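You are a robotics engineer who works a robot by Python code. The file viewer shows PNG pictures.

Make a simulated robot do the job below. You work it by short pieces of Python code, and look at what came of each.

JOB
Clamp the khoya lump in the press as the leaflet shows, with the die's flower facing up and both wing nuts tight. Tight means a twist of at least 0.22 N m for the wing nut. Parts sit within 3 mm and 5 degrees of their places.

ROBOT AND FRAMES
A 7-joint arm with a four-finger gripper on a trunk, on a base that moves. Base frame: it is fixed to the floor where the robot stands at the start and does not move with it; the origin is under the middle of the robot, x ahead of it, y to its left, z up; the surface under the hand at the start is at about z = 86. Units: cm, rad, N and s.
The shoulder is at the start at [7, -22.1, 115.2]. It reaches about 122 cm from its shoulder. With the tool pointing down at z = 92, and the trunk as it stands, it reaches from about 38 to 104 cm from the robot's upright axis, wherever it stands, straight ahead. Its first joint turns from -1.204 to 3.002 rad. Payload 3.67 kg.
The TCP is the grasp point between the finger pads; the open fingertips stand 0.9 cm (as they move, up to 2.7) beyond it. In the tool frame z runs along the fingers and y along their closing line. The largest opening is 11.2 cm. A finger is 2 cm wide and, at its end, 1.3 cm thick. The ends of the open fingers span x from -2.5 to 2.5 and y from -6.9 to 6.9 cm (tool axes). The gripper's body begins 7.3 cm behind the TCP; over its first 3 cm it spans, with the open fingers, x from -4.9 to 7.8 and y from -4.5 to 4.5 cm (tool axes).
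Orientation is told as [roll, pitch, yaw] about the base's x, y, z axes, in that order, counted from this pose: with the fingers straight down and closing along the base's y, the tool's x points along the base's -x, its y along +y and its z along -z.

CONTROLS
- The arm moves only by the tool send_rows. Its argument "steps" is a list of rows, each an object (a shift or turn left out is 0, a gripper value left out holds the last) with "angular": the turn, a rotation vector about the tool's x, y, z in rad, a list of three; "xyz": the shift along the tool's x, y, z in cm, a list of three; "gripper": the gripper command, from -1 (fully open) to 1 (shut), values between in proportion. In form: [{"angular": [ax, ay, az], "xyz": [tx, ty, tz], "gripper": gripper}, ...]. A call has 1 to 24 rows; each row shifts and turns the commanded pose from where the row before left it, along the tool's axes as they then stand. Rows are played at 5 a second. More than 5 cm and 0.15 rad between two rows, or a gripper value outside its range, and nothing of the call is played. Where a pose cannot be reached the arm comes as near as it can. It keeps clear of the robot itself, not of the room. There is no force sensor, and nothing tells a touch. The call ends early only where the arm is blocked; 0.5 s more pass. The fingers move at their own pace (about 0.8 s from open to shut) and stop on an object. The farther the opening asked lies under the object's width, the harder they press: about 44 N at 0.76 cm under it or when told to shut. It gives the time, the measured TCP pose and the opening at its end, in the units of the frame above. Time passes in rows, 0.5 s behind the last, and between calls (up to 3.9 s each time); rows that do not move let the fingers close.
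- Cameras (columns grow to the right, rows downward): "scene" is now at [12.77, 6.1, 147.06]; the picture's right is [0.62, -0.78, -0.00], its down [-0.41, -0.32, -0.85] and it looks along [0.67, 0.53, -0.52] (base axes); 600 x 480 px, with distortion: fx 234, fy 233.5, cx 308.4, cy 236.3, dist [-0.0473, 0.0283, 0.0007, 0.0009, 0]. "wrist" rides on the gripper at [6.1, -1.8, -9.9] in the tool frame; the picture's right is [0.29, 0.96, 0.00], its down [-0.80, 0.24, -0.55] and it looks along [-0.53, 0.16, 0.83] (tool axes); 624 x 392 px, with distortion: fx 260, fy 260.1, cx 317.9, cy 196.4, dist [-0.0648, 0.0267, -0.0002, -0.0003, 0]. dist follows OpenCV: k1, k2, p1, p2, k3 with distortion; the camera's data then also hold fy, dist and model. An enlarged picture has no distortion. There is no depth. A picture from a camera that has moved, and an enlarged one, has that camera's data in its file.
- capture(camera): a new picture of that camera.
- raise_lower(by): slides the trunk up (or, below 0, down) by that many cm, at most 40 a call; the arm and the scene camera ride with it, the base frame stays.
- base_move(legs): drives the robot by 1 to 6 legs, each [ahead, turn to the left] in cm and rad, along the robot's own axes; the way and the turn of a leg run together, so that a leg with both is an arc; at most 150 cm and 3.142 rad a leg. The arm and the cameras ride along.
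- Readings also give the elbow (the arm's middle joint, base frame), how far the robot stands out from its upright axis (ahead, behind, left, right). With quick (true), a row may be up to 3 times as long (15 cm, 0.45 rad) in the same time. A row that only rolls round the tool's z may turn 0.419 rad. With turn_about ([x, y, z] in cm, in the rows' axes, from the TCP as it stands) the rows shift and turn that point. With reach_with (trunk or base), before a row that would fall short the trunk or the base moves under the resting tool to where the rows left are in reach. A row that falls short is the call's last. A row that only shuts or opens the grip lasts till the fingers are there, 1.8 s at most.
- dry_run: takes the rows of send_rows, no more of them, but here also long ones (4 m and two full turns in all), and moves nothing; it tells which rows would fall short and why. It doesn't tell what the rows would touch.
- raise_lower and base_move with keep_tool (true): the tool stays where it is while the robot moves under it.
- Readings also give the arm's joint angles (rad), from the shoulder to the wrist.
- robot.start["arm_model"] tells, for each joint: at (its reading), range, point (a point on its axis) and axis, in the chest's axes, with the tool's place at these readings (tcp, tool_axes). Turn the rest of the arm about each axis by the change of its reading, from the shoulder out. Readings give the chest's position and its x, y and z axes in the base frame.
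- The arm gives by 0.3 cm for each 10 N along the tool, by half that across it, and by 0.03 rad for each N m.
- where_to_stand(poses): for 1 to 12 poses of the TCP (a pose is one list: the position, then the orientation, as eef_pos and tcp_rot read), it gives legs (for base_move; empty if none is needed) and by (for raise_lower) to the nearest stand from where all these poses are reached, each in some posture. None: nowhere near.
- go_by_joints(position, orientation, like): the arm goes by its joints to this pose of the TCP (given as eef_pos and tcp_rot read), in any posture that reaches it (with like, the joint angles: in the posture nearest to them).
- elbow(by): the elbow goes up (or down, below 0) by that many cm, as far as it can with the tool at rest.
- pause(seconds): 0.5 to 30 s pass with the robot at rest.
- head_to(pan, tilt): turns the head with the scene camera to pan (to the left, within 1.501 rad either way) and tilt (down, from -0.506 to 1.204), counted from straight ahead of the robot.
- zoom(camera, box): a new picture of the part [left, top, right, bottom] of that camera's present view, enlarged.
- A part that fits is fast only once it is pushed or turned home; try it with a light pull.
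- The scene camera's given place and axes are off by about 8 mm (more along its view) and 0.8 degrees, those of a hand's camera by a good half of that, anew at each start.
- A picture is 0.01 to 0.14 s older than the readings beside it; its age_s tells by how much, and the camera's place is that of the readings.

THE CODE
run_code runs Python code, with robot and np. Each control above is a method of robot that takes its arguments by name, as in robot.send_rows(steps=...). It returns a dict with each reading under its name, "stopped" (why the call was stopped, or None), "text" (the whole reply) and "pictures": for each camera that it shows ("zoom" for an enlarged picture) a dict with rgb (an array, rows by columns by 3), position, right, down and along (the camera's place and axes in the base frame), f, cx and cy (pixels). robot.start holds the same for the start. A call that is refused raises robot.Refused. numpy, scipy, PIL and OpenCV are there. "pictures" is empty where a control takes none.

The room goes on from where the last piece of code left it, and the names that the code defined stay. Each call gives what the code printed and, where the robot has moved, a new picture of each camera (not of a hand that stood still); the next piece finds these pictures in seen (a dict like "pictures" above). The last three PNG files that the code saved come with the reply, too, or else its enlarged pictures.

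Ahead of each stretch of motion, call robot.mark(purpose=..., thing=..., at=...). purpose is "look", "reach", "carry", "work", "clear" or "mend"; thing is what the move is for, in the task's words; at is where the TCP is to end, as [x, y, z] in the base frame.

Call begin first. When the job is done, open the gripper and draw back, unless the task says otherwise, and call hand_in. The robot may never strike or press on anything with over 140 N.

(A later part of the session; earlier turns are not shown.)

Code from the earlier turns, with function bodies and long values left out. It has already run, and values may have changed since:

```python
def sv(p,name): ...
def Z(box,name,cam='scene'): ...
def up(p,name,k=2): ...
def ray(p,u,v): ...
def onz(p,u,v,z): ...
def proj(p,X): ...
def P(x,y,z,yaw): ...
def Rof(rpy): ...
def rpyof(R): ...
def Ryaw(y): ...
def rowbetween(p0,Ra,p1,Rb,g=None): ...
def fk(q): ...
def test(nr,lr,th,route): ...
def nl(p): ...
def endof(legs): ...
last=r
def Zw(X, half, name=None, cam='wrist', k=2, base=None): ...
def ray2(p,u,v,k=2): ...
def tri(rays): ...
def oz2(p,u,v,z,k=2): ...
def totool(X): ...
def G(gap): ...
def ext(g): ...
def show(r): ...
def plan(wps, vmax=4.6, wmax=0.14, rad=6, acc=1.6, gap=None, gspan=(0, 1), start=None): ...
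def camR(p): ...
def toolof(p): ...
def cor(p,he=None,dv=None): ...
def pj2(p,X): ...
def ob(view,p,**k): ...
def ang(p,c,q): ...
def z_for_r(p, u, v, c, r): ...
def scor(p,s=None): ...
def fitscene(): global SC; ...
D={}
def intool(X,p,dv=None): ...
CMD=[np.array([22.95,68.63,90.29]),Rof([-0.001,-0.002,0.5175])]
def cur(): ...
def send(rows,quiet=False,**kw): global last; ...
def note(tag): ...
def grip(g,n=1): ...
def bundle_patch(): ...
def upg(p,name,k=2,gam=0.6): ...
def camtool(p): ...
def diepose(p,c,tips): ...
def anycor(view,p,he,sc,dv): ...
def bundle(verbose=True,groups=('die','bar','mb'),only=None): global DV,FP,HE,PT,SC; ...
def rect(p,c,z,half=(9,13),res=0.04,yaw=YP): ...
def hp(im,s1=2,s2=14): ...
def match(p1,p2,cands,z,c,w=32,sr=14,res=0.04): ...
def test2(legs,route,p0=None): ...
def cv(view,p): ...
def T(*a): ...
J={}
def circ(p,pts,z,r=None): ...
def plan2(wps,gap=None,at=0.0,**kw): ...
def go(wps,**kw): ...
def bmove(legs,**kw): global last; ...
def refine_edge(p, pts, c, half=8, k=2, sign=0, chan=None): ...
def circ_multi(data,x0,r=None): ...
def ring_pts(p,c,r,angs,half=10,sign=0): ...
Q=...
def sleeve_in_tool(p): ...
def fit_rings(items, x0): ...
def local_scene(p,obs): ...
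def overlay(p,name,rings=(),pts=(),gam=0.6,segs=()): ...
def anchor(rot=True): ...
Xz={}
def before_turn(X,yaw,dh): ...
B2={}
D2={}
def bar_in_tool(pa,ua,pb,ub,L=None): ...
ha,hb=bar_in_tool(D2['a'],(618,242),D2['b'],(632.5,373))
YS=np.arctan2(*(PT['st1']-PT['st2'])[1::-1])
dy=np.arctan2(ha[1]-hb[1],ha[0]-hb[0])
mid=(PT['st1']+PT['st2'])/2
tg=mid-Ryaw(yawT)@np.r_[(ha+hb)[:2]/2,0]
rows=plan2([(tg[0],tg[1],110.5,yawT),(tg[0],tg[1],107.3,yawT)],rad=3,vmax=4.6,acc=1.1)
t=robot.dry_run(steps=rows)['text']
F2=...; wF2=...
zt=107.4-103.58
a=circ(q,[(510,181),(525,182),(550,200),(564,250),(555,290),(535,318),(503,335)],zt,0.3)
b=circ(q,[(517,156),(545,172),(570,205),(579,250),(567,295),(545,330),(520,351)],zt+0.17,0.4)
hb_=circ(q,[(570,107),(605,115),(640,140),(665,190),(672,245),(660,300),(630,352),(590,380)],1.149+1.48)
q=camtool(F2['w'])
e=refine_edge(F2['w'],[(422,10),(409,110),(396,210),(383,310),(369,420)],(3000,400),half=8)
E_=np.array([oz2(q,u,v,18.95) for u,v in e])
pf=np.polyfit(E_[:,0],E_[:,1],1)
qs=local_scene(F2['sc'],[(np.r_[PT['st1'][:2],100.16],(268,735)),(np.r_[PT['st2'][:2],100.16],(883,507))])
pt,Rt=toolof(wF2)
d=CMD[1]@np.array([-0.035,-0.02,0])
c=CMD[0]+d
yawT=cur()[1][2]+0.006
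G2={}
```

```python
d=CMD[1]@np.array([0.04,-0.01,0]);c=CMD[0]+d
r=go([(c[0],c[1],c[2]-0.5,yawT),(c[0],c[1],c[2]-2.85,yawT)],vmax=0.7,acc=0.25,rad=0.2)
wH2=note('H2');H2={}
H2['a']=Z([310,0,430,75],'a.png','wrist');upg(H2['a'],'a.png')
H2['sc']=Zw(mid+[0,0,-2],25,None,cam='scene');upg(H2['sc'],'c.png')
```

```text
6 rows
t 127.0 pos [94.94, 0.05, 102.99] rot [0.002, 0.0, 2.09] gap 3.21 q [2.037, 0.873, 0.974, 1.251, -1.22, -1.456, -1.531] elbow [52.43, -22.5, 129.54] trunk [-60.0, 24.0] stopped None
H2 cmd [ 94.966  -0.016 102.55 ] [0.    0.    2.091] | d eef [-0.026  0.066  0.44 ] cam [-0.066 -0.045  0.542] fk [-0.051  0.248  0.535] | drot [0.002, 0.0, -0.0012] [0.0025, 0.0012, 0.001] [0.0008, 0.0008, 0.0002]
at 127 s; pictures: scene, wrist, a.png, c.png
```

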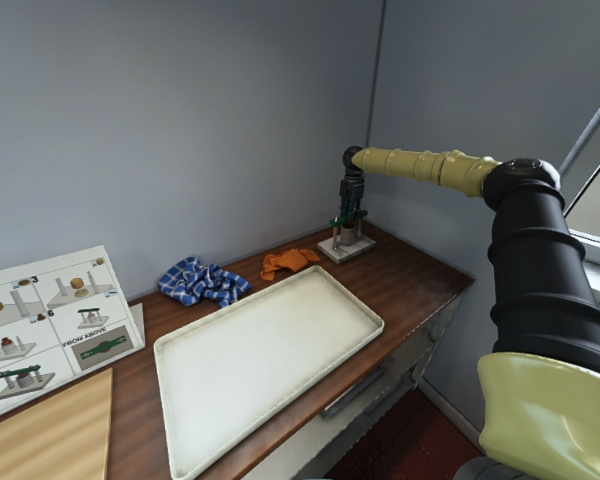

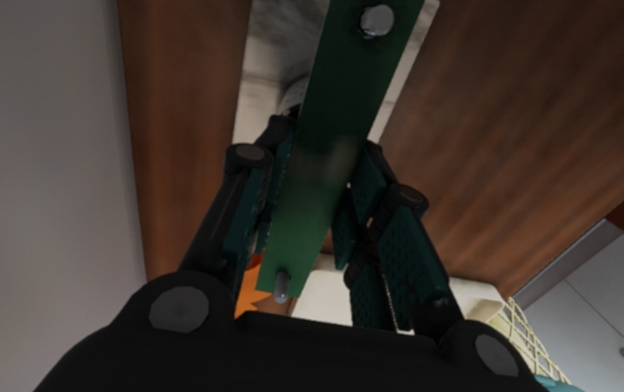

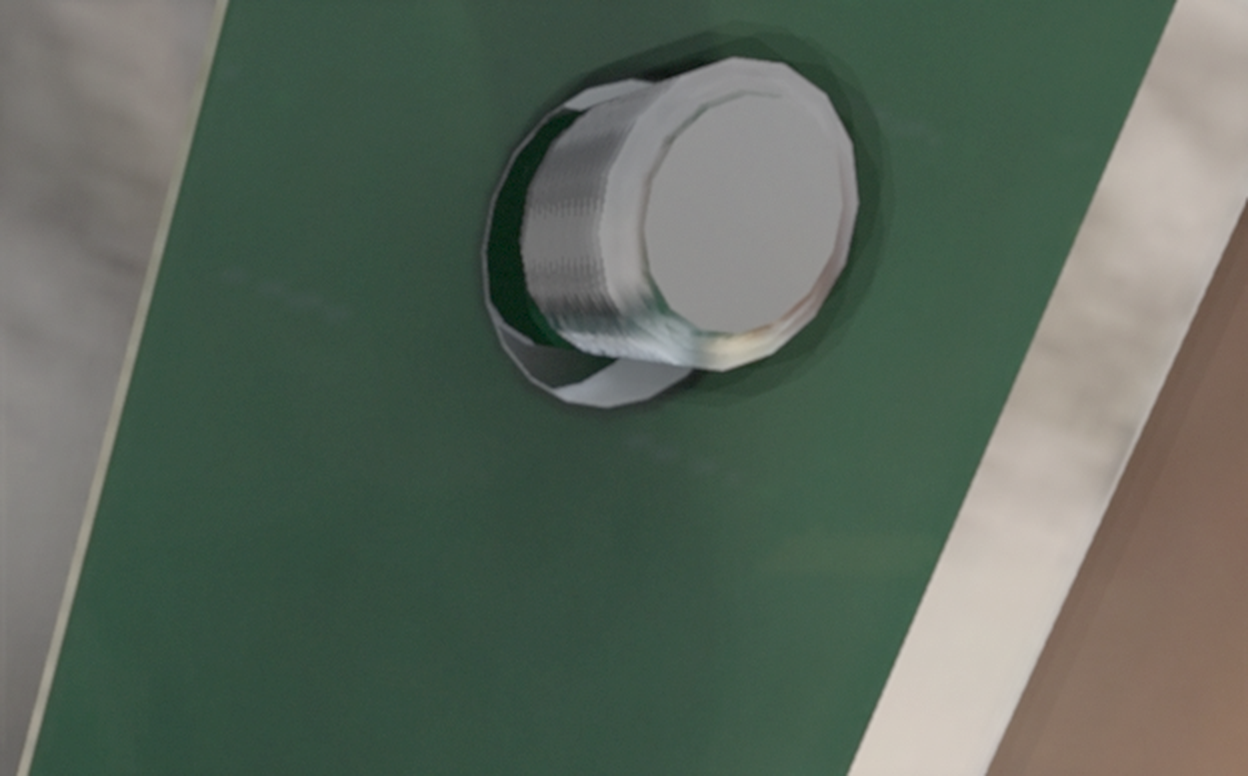

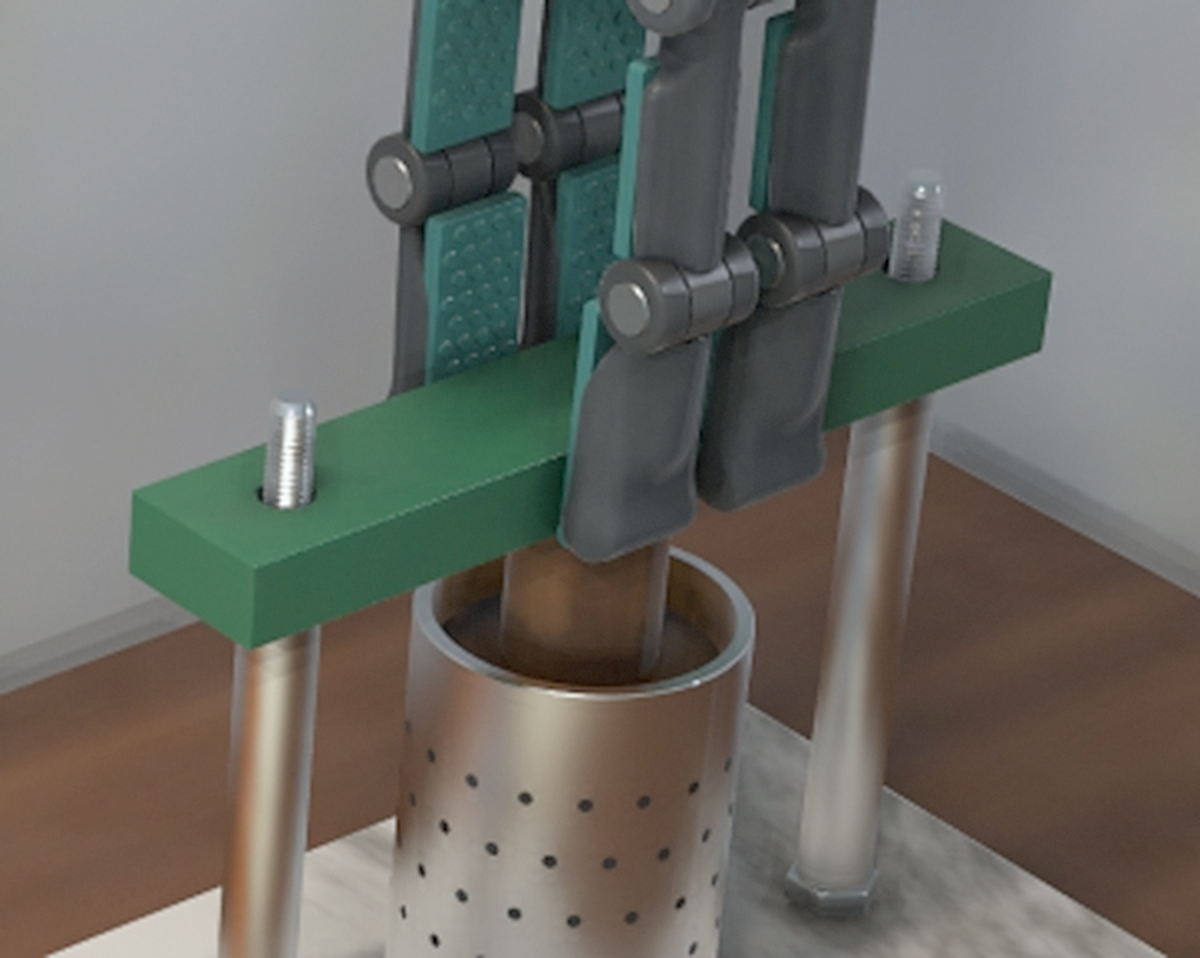

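```python
q=camtool(H2['a']);tp=[(645,230),(660,160),(700,110),(750,93),(800,105),(835,150),(842,220),(820,285),(775,325),(725,333),(675,310)]
print('tip in tool',fit_rings([(q,tp,0.305,0)],[7.2,0,-0.7]))
H2['b']=Z([243,255,323,315],'b.png','wrist');upg(H2['b'],'b.png')
robot.mark(purpose='clear',thing='cross bar',at=[94.95,0,110])
r=send([dict(xyz=[0,0,-0.35],gripper=G(5.0)),dict()]+plan([(CMD[0][0],CMD[0][1],109,yawT)],vmax=4,acc=1.3,start=(CMD[0]+[0,0,0.35],rpyof(CMD[1]))))
wI2=note('I2');I2={}
I2['a']=Zw(PT['st2']-[0,0,1],50,None,base=cor(wI2));upg(I2['a'],'a.png')
I2['b']=Zw(PT['st1']-[0,0,1],50,None,base=cor(wI2));upg(I2['b'],'c.png')
I2['sc']=Zw(mid+[0,0,-2],25,None,cam='scene')
```

```text
tip in tool (array([ 7.286,  0.033, -0.601]), np.float64(0.0048571429370368735))
t 128.7 pos [95.02, -0.0, 109.19] rot [0.002, 0.0, 2.09] gap 4.96 q [2.093, 0.857, 0.993, 1.215, -1.203, -1.538, -1.546] elbow [52.11, -22.12, 131.67] trunk [-60.0, 24.0] stopped None
I2 cmd [ 94.966  -0.016 109.   ] [0.    0.    2.091] | d eef [0.054 0.016 0.19 ] cam [-0.049  0.034  0.242] fk [-0.044  0.194  0.271] | drot [0.002, 0.0, -0.0012] [0.0018, -0.0006, 0.0011] [0.0012, 0.0014, 0.0002]
at 129 s; pictures: scene, wrist, b.png, a.png, c.png
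```

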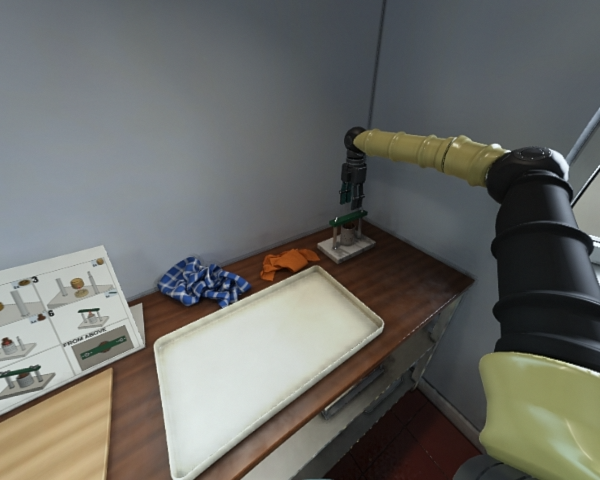

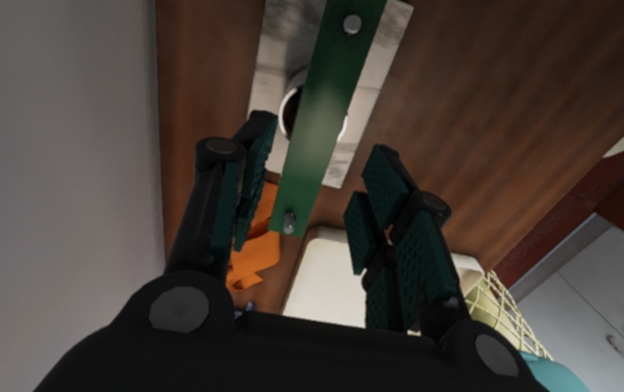

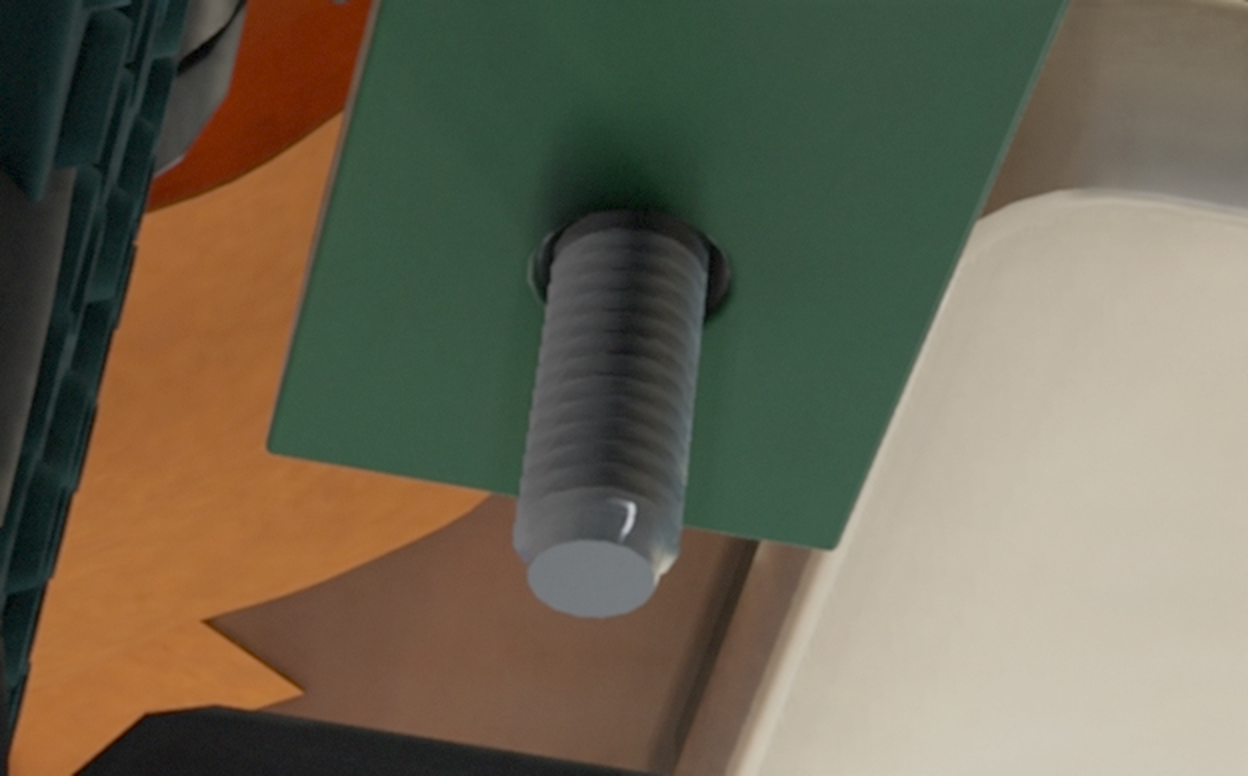

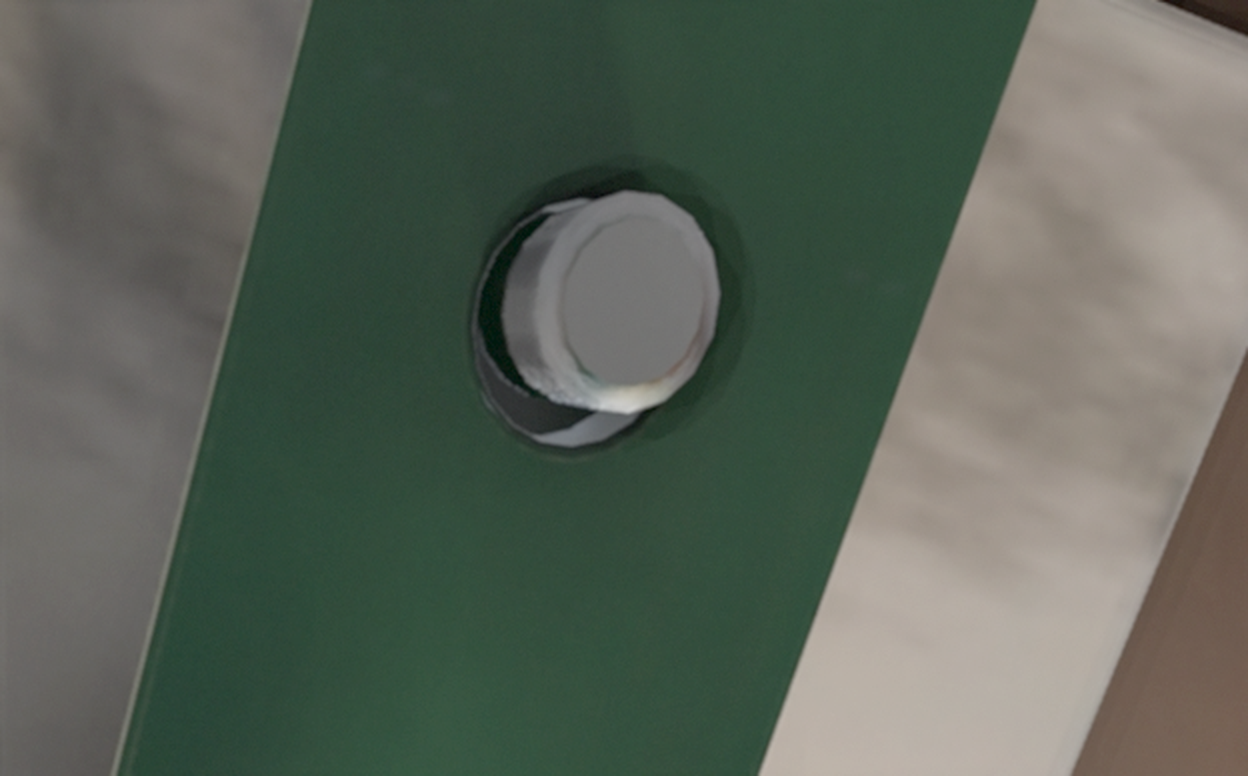

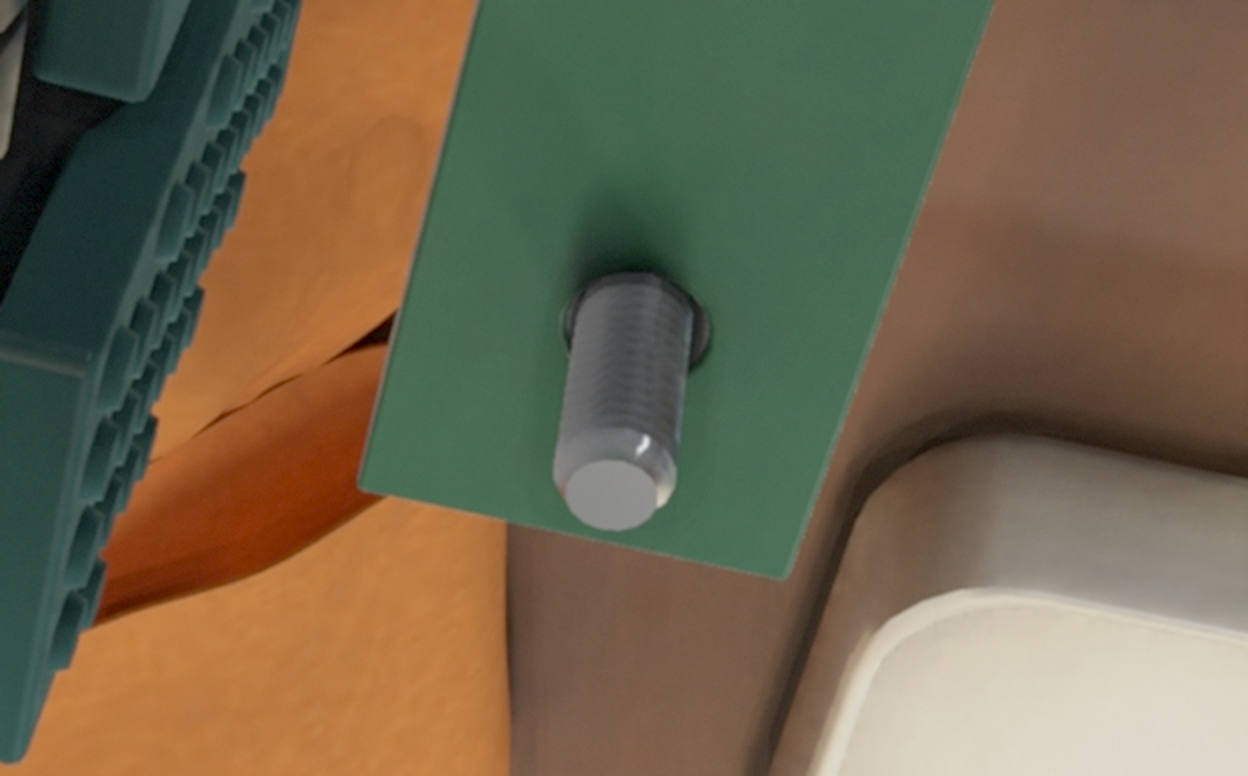

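```python
ob('H2',H2['b'],st1=(591,578));ob('H2',H2['a'],st2=(744,213));ob('I2',I2['a'],st2=(632,301));ob('I2',I2['b'],st1=(611,495))
bundle(only=('n','st','sh'))
n2a=T(('J',J['n2'],752,235),('Q',Q['n2'],1105,170));n2b=T(('J',J['n2'],650,660),('Q',Q['n2'],852,655))
n1a=T(('Q',Q['n1'],742,320),('B2',B2['n1'],715,518));n1b=T(('Q',Q['n1'],385,605),('B2',B2['n1'],275,350))
print(n2a,n2b,n1a,n1b)
for nm,a,b in (('n2',n2a[0],n2b[0]),('n1',n1a[0],n1b[0])): print(nm,PT[nm],(a+b)/2,np.linalg.norm(a-b),np.arctan2(*(b-a)[1::-1]))
q=cv('J',J['n2']);n2=PT['n2']
print('hole',circ(q,[(568,405),(590,365),(640,342),(680,355),(690,385),(665,430),(615,448),(580,435)],n2[2]))
print('hub',circ(q,[(497,415),(520,355),(570,308),(757,360),(735,425),(680,475),(560,503),(510,470)],n2[2]-0.04))
print('hub bottom',z_for_r(q,455,285,n2,0.93),z_for_r(q,432,350,n2,0.93),z_for_r(cv('Q',Q['n2']),572,410,n2,0.93))
# wing outline in its own plane (near face), from the Q view
def on_plane(p,u,v,X0,nrm): o,d=ray2(p,u,v);return o+d*((X0-o)@nrm)/(d@nrm)
w=(n2b[0]-n2a[0]);w[2]=0;w/=np.linalg.norm(w);nrm=np.array([-w[1],w[0],0])
q=cv('Q',Q['n2'])
for u,v in [(765,243),(885,110),(1075,80),(1100,120),(1050,232),(875,278),(652,495),(655,640),(770,712),(812,705),(848,612),(765,517)]:
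    X=on_plane(q,u,v,n2-0.2*nrm,nrm);print((u,v),round((X-n2)@w,2),round(X[2]-n2[2],2))
print('thick',np.linalg.norm(oz2(cv('J',J['n2']),728,240,n2a[0][2])-oz2(cv('J',J['n2']),780,245,n2a[0][2])))
```

```text
HE [0.457, -0.0697, -0.0515, -0.0098, -0.001, 0.0015] sd [0.0342, 0.024, 0.0778, 0.0011, 0.0014, 0.0016] SC [ 0.825  0.221  0.168 -0.013 -0.009  0.001]
rms 0.4846381965038972 bad [('sF', 'sh2', [-2.0, -0.3])]
n1 [ 24.403 102.847  88.314] [0.054 0.139 0.151]
n2 [14.803 96.923 88.242] [0.048 0.076 0.113]
sh2 [ 98.508  -6.336 100.188] [0.038 0.04  0.089]
st1 [ 91.374   6.25  103.621] [0.032 0.042 0.085]
st2 [ 98.515  -6.322 103.607] [0.036 0.039 0.085]
{'A': [0.0, 0.01, 0.02], 'B2': [0.03, -0.01, -0.02], 'C': [-0.05, 0.01, -0.04], 'C2': [-0.0, 0.05, -0.06], 'D': [0.02, -0.06, 0.04], 'F': [0.06, -0.08, -0.03], 'H2': [0.01, 0.08, -0.11], 'I2': [-0.0, -0.09, 0.02], 'J': [0.05, 0.01, 0.05], 'M': [0.02, 0.09, -0.06], 'Q': [-0.04, -0.01, 0.04], 'R': [-0.04, 0.03, 0.17], 'X': [0.0, -0.02, -0.03], 'Z': [-0.05, -0.01, 0.04], 'sB': [0.0, -0.01, -0.04], 'sF': [0.01, -0.01, 0.02], 'sM': [-0.0, 0.01, 0.02]}
(array([13.758, 95.537, 89.321]), [0.010449319821998215, 0.010449319822032966]) (array([15.828, 98.293, 89.252]), [0.019849081457627298, 0.019849081457642113]) (array([ 22.705, 102.276,  89.384]), [0.022050346128861885, 0.022050346128881064]) (array([ 25.996, 103.389,  89.349]), [0.00013841785424266903, 0.0001384178542297512])
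n2 [14.803 96.923 88.242] [14.793 96.915 89.287] 3.4466498818232973 0.926536189464816
n1 [ 24.403 102.847  88.314] [ 24.35  102.832  89.366] 3.4736578643796236 0.32627665004761336
hole (array([14.796, 96.931,  0.442]), np.float64(0.0110471206775328))
hub (array([14.8  , 96.925,  0.946]), np.float64(0.006624082274497074))
hub bottom [np.float64(86.96484448087357), np.float64(84.38737248459029)] [np.float64(87.01235273621589), np.float64(85.32019397572414)] [np.float64(86.92583513178954), np.float64(85.38141633639584)]
(765, 243) -0.99 -0.96
(885, 110) -1.98 -0.46
(1075, 80) -2.29 0.79
(1100, 120) -2.07 1.07
(1050, 232) -1.38 1.1
(875, 278) -0.9 0.04
(652, 495) 0.98 -1.01
(655, 640) 2.04 -0.43
(770, 712) 2.22 0.78
(812, 705) 2.05 1.07
(848, 612) 1.33 1.0
(765, 517) 0.88 0.03
thick 0.3790831408912985
at 129 s; pictures: none, as the robot has not moved
```

```python
print('bar thickness',PT['bar_c1'][2]-tri([ray2(cv('D',D['bar']),177,178),(PT['bar_c1'],np.array([0,0,1.]))])[0][2])
YN2=0.9265;YN1=0.326
rb=np.array(last['robot x, y, heading'])
print(test2([[0,0.6]],[(60,40,108,1.2),(13,82,104,YN2),(14.8,96.92,98,YN2),(14.8,96.92,91,YN2)]))
print(test2([[0,0.6]],[(60,40,108,1.2),(16,82,104,YN1),(24.4,102.85,98,YN1),(24.4,102.85,91,YN1)]))
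robot.mark(purpose='reach',thing='first wing nut',at=[14.8,96.92,90.9])
w1=before_turn([11.5,82,104],YN2,0.6);print(w1)
rows=plan2([(85,10,110.5,yawT-0.3),w1],rad=6,vmax=4.8,acc=1.6,gap=3.2,at=0.3)
t=robot.dry_run(steps=rows)['text'];print(len(rows),t)
if t.startswith('every'):
    r=send(rows);r=bmove([[0,0.6]]);w=note('J2');anchor()
    rows=plan2([(14.8,96.92,101,YN2),(14.8,96.92,96,YN2)],rad=4,vmax=4,acc=1.3)
    t=robot.dry_run(steps=rows)['text'];print(len(rows),t)
    if t.startswith('every'):
        r=send(rows);wK2=note('K2');K2={};K2['n']=Zw(PT['n2'],55,'a.png',base=cor(wK2))
```

```text
bar thickness 1.4824929313186885
every row is in reach
every row is in reach
(np.float64(41.96267808211218), np.float64(63.45755677052246), 104, 0.3265)
20 every row is in reach
t 133.9 pos [41.97, 63.53, 104.02] rot [-0.004, 0.002, 0.328] gap 3.15 q [2.334, -0.061, 1.065, 1.801, -0.81, -1.009, 1.389] elbow [45.2, 21.83, 149.88] trunk [-60.0, 24.0] stopped None
t 135.8 pos [12.0, 81.85, 103.97] rot [-0.004, 0.0, 0.924] gap 3.15 q [2.335, -0.063, 1.063, 1.801, -0.81, -1.009, 1.389] elbow [37.87, 49.18, 149.66] trunk [-60.1, 23.9] stopped None
[-2.84, 23.79, 0.882] [[0.6322, 0.7748, -0.0002], [-0.7748, 0.6322, -0.0003], [-0.0001, 0.0004, 1.0]]
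J2 cmd [ 12.659  82.103 104.   ] [0.    0.    0.914] | d eef [-0.659 -0.253 -0.03 ] cam [-0.754 -0.365 -0.085] fk [-0.617 -0.159  0.016] | drot [-0.004, 0.0, 0.0105] [-0.0048, -0.0014, 0.0087] [-0.0054, -0.0014, 0.0081]
8 every row is in reach
t 137.8 pos [14.83, 96.87, 96.04] rot [-0.003, 0.0, 0.923] gap 3.15 q [2.098, -0.225, 0.976, 1.377, -0.834, -1.082, 1.208] elbow [35.56, 58.55, 138.58] trunk [-60.1, 23.9] stopped None
K2 cmd [14.8  96.92 96.  ] [0.    0.    0.927] | d eef [ 0.03 -0.05  0.04] cam [-0.121 -0.027 -0.018] fk [-0.107  0.068  0.167] | drot [-0.003, 0.0, -0.0035] [-0.0028, -0.0003, -0.0036] [-0.0028, 0.001, -0.003]
at 138 s; pictures: scene, wrist, a.png
```

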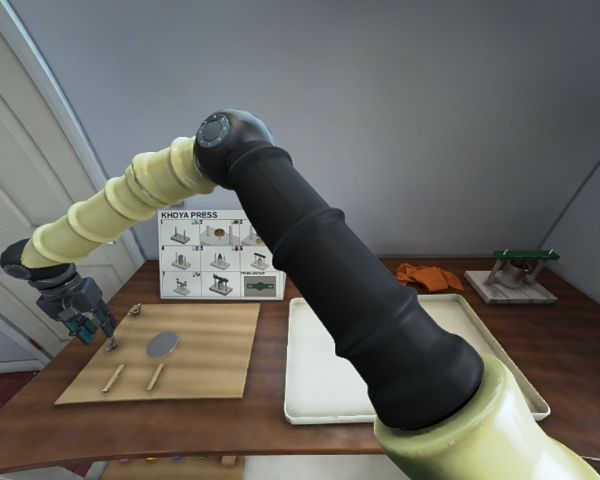

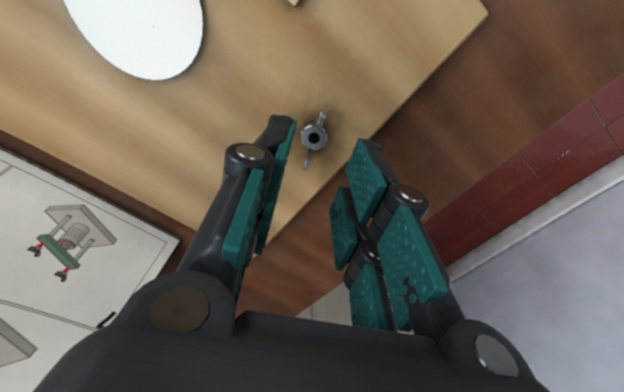

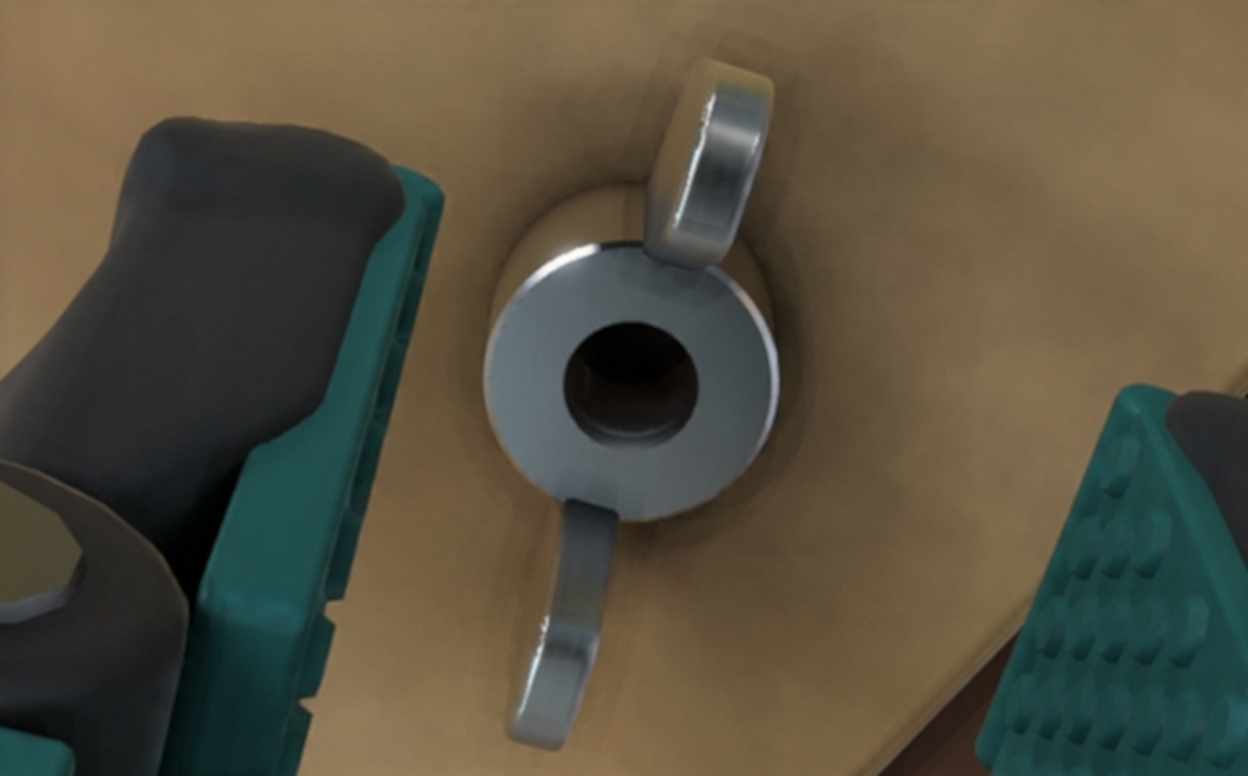

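```python
def on_y(p,u,v,y): o,d=ray2(camtool(p),u,v);return o+d*(y-o[1])/d[1]
def on_x(p,u,v,x): o,d=ray2(camtool(p),u,v);return o+d*(x-o[0])/d[0]
print('tip R',on_x(K2['n'],445,190,2.48),'tip L',on_x(K2['n'],1122,385,2.48),on_y(K2['n'],1122,385,1.6),on_y(K2['n'],975,757,1.6))
hole=refine_edge(K2['n'],[(564,384),(580,343),(631,321),(680,342),(698,385),(680,427),(631,446),(583,428)],(631,384),half=6)
hub=refine_edge(K2['n'],[(484,380),(500,450),(545,498),(680,513),(745,470),(779,385)],(631,384),half=6)
q=camtool(K2['n']);zt=96.06-88.25
print(circ(q,hole,zt),circ(q,hub,zt+0.04))
a,b=oz2(q,718,165,zt-1.07),oz2(q,552,690,zt-1.07);print(a,b,np.arctan2(*(a-b)[1::-1]))
ob('K2',K2['n'],n2=(631,384))
cn=circ(q,hole,zt)[0];dyaw=-np.arctan2(*(a-b)[1::-1])
d=CMD[1]@np.array([cn[0],cn[1],0]);c=CMD[0]+d;yw=cur()[1][2]+dyaw
r=go([(c[0],c[1],c[2]-2.5,yw),(c[0],c[1],c[2]-(zt-2.85),yw)],vmax=1.8,acc=0.6,rad=1.2)
wL2=note('L2');L2={};L2['n']=Z([255,125,375,215],'a.png','wrist');up(L2['n'],'a.png')
L2['sc']=Zw(PT['n2']+[0,0,1],20,'b.png',cam='scene')
```

```text
tip R [ 2.48  -1.602  2.656] tip L [2.48  1.604 2.683] [2.484 1.6   2.67 ] [0.497 1.6   2.62 ]
(array([-0.067, -0.029,  0.429]), np.float64(0.014024764184622075)) (array([-0.063, -0.028,  0.956]), np.float64(0.003362286264813093))
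[ 1.758 -0.026  6.74 ] [-1.793 -0.053  6.74 ] 0.0073990391955287204
5 rows
t 139.2 pos [14.81, 96.95, 91.1] rot [-0.003, 0.0, 0.921] gap 3.15 q [2.047, -0.246, 0.934, 1.377, -0.864, -1.026, 1.223] elbow [35.4, 60.06, 136.18] trunk [-60.1, 23.9] stopped None
L2 cmd [14.864 96.956 91.04 ] [0.    0.    0.919] | d eef [-0.054 -0.006  0.06 ] cam [-0.177 -0.078  0.139] fk [-0.158 -0.11  -0.026] | drot [-0.003, 0.0, 0.0019] [-0.0037, -0.0017, 0.0034] [-0.0039, -0.0003, 0.0031]
at 139 s; pictures: scene, wrist, a.png, b.png
```

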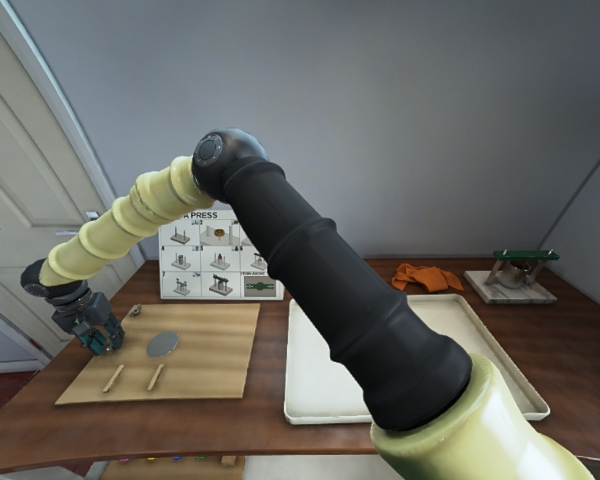

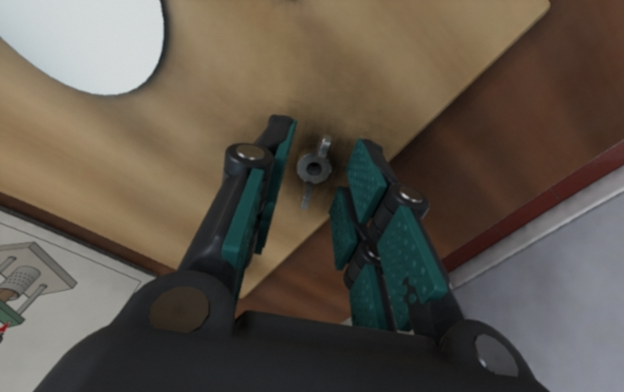

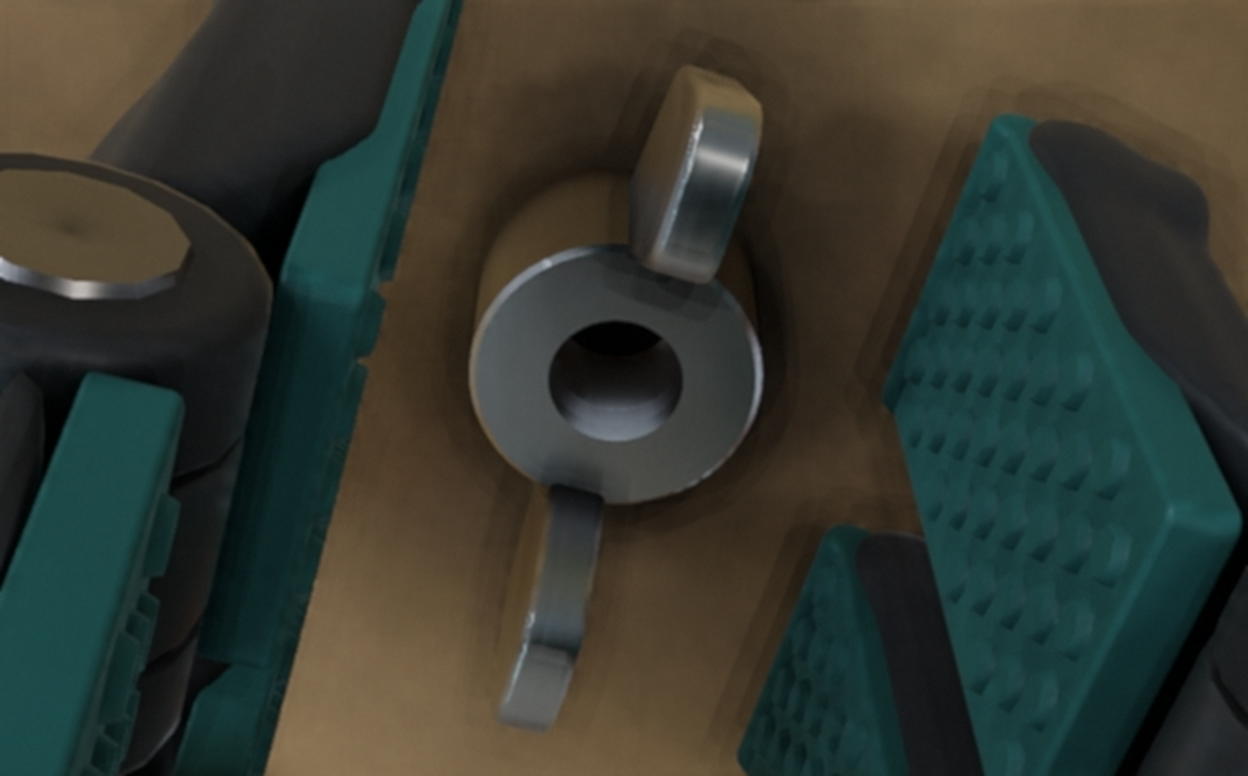

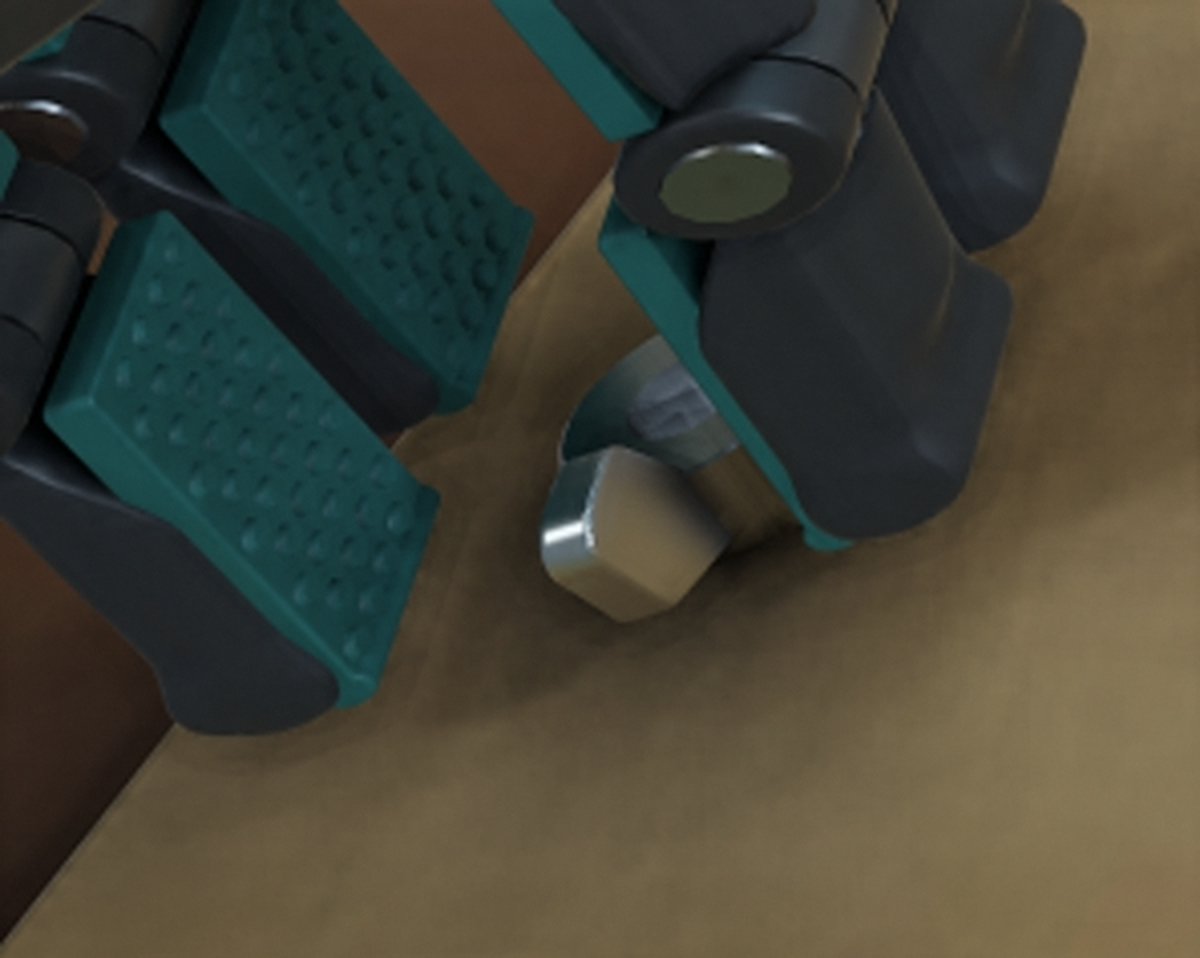

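```python
def nut_in_tool(p,zg,c0=(0,0),mode='free'):
    q=camtool(p);c=np.array([c0[0],c0[1],zg])
    ang=np.array([55,70,85,100,115,130,145,215,230,245,260,275,290,305])*np.pi/180
    for it in range(2):
        hole=ring_pts(q,c,0.43,np.linspace(0,2*np.pi,16,endpoint=False),half=10 if it==0 else 5)
        x,e=circ(q,hole,c[2]);c=np.r_[x[:2],c[2]]
    return x,e,hole
q=camtool(L2['n'])
hole=refine_edge(L2['n'],[(549,380),(566,340),(616,321),(665,339),(683,380),(665,422),(616,441),(567,423)],(616,381),half=6)
hub=refine_edge(L2['n'],[(469,375),(483,435),(525,480),(660,497),(725,460),(763,385)],(616,381),half=6)
for z in (2.7,2.85,3.0): print(z,circ(q,hole,z),circ(q,hub,z+0.04))
NX=circ(q,hole,2.85)[0][:2]
r=send([dict(xyz=[0,0,0.07],gripper=G(1.2)),dict(gripper=1),dict(),dict()])
wM2=note('M2');M2={};M2['n']=Z([255,105,375,195],'a.png','wrist');upg(M2['n'],'a.png')
M2['sc']=Zw(PT['n2']+[0,0,1],20,'b.png',cam='scene')
```

```text
2.7 (array([ 0.122, -0.066,  0.429]), np.float64(0.0024836041741146202)) (array([ 0.131, -0.065,  0.94 ]), np.float64(0.002272896152962536))
2.85 (array([ 0.046, -0.044,  0.434]), np.float64(0.002513015044729911)) (array([ 0.056, -0.044,  0.951]), np.float64(0.0022997270880451208))
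3.0 (array([-0.03 , -0.023,  0.439]), np.float64(0.0025424259153447146)) (array([-0.02 , -0.023,  0.962]), np.float64(0.002326558023127993))
t 140.5 pos [14.76, 96.93, 91.01] rot [-0.003, 0.0, 0.921] gap 0.38 q [2.046, -0.246, 0.934, 1.377, -0.864, -1.025, 1.223] elbow [35.17, 59.84, 136.12] trunk [-60.1, 23.9] stopped None
M2 cmd [14.864 96.956 90.97 ] [0.    0.    0.919] | d eef [-0.104 -0.026  0.04 ] cam [-0.074 -0.102  0.095] fk [-0.177 -0.103 -0.02 ] | drot [-0.003, 0.0, 0.0019] [-0.0027, -0.0008, 0.0023] [-0.0028, 0.0005, 0.0031]
at 141 s; pictures: scene, wrist, a.png, b.png
```

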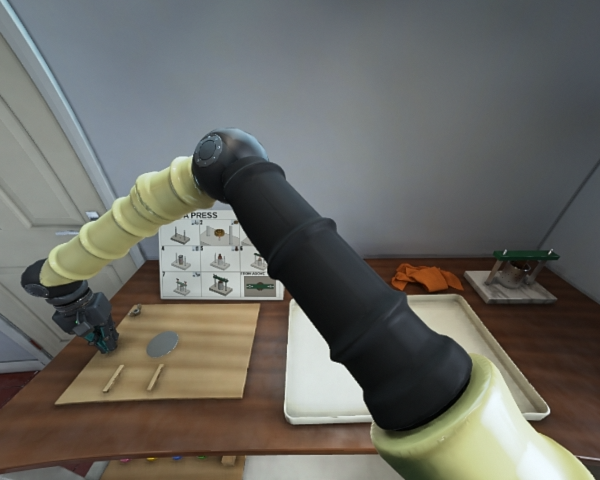

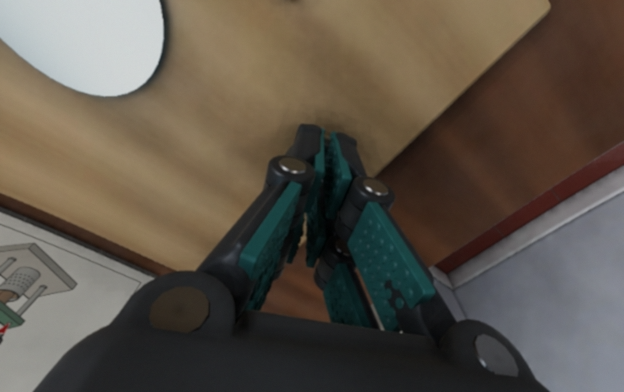

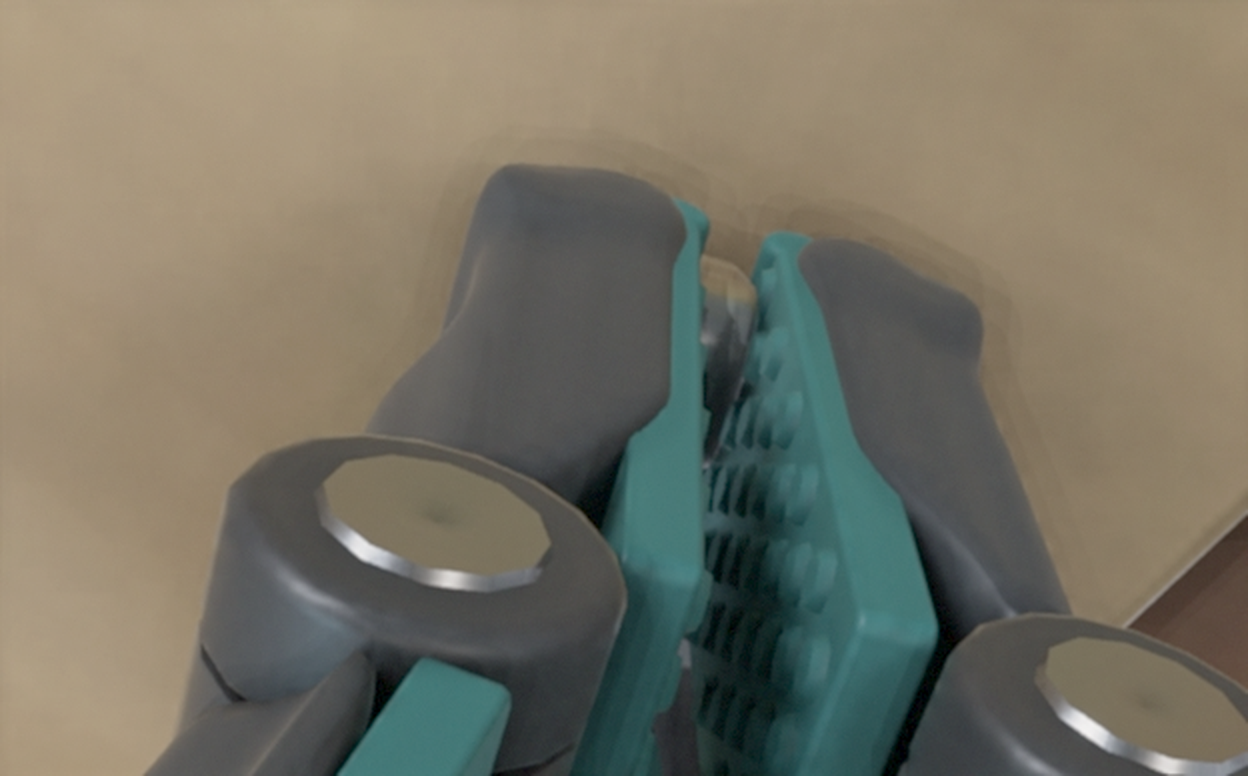

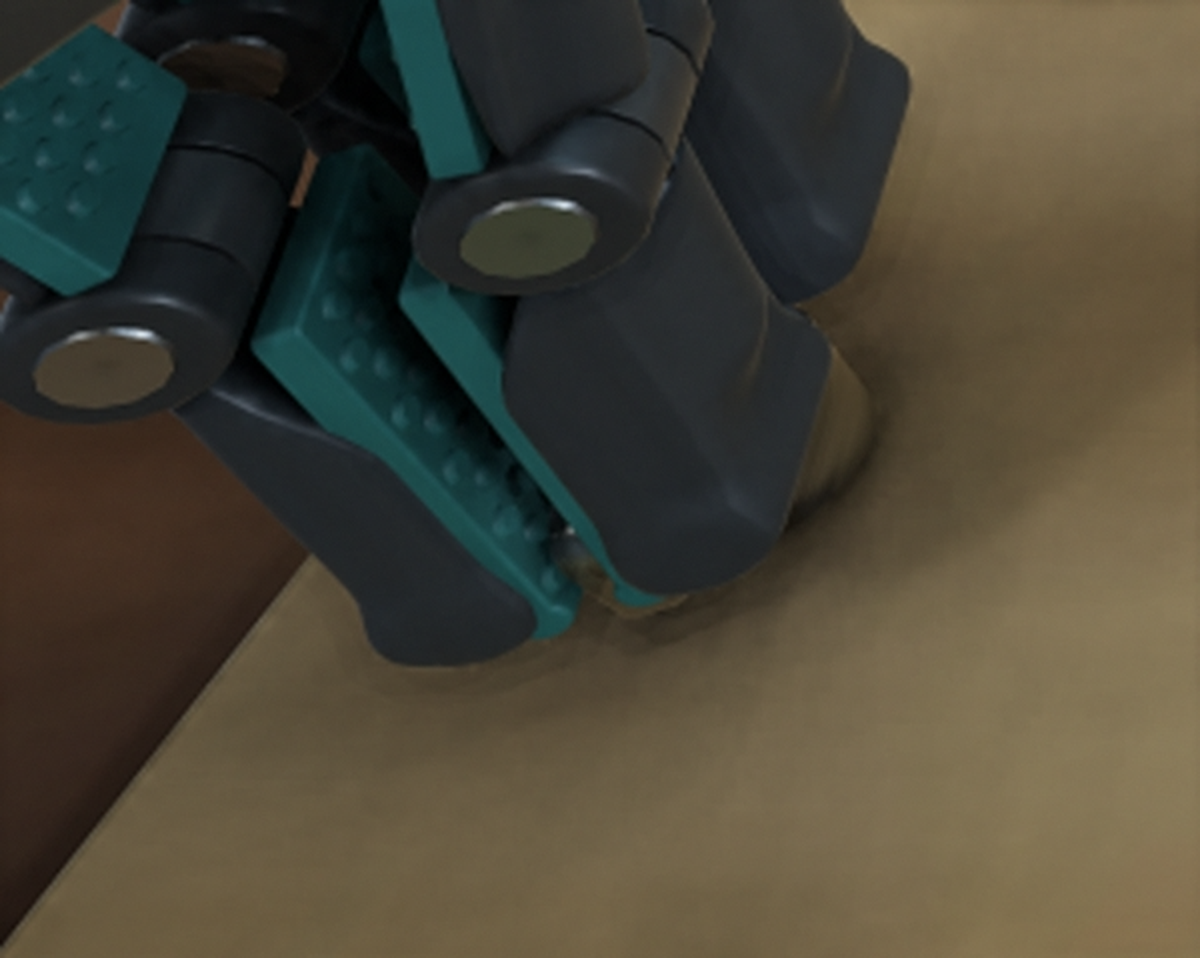

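```python
robot.mark(purpose='carry',thing='first wing nut',at=[98.51,-6.32,107.6])
r=go([(CMD[0][0],CMD[0][1],98,yw),(11.5,82,108,1.6)],rad=4,vmax=4.2,acc=1.0)
r=bmove([[0,-0.6]]);w=note('N2');anchor()
S2=PT['st2'].copy();Y0=2.086
rows=plan2([(S2[0],S2[1],115,Y0)],vmax=4.7,acc=1.3)
t=robot.dry_run(steps=rows)['text'];print(len(rows),t)
if t.startswith('every'):
    r=send(rows);print(r['text']);wO2=note('O2');O2={}
    O2['s']=Zw(S2-[0,0,1],55,None,base=cor(wO2));upg(O2['s'],'a.png')
    O2['n']=Z([255,105,375,195],'b.png','wrist');upg(O2['n'],'b.png')
    O2['sc']=Zw(S2+[0,0,5],22,None,cam='scene');upg(O2['sc'],'c.png')
```

```text
10 rows
t 143.0 pos [11.35, 81.99, 108.08] rot [-0.004, 0.003, 1.6] gap 0.38 q [2.262, 0.0, 1.203, 1.777, -0.904, -1.161, 0.782] elbow [41.9, 49.03, 147.33] trunk [-60.1, 23.9] stopped None
t 145.1 pos [41.9, 63.68, 107.87] rot [-0.004, 0.002, 0.998] gap 0.38 q [2.264, -0.002, 1.201, 1.775, -0.901, -1.159, 0.782] elbow [48.31, 19.22, 147.41] trunk [-60.0, 24.0] stopped None
[-2.46, 23.74, 0.28] [[0.9599, 0.2803, -0.0001], [-0.2803, 0.9599, -0.0003], [0.0001, 0.0003, 1.0]]
N2 cmd [ 42.323  63.596 108.   ] [-0.     0.     0.998] | d eef [-0.423  0.084 -0.13 ] cam [-0.474  0.071  0.021] fk [-0.483  0.138  0.012] | drot [-0.004, 0.002, -0.0] [-0.0033, 0.0013, -0.001] [-0.0034, 0.0016, 0.0003]
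22 every row is in reach
t 150.6 pos [98.49, -6.36, 114.99] rot [0.005, 0.002, 2.091] gap 0.38 q [2.086, 0.815, 1.037, 0.977, -1.21, -1.653, -1.721] elbow [52.82, -20.18, 132.05] trunk [-60.0, 24.0] stopped None
clock: 150.6
eef_pos: [98.49, -6.36, 114.99]
tcp_rot: [0.005, 0.002, 2.091]
finger_gap: 0.38
joint angles: [2.086, 0.815, 1.037, 0.977, -1.21, -1.653, -1.721]
elbow: [52.82, -20.18, 132.05]
joints allow a turn about the tool's z of: [4.887, -1.222]
trunk travel left (down, up): [-60.0, 24.0]
robot x, y, heading: [-2.46, 23.74, 0.28]
stands out: [94.3, 28.0, 30.0, 67.1]
chest position: [-2.77, 23.73, 115.12]
chest axes: [[0.9596, 0.2814, -0.0002], [-0.2814, 0.9596, 0.0007], [0.0004, -0.0006, 1.0]]
head pan, tilt: [-0.382, 0.56]
O2 cmd [ 98.515  -6.322 115.   ] [-0.     0.     2.086] | d eef [-0.025 -0.038 -0.01 ] cam [0.003 0.082 0.018] fk [-0.014 -0.036  0.059] | drot [0.005, 0.002, 0.005] [0.0042, 0.0008, 0.0028] [0.0047, 0.0022, 0.0026]
at 151 s; pictures: scene, wrist, a.png, b.png, c.png
```

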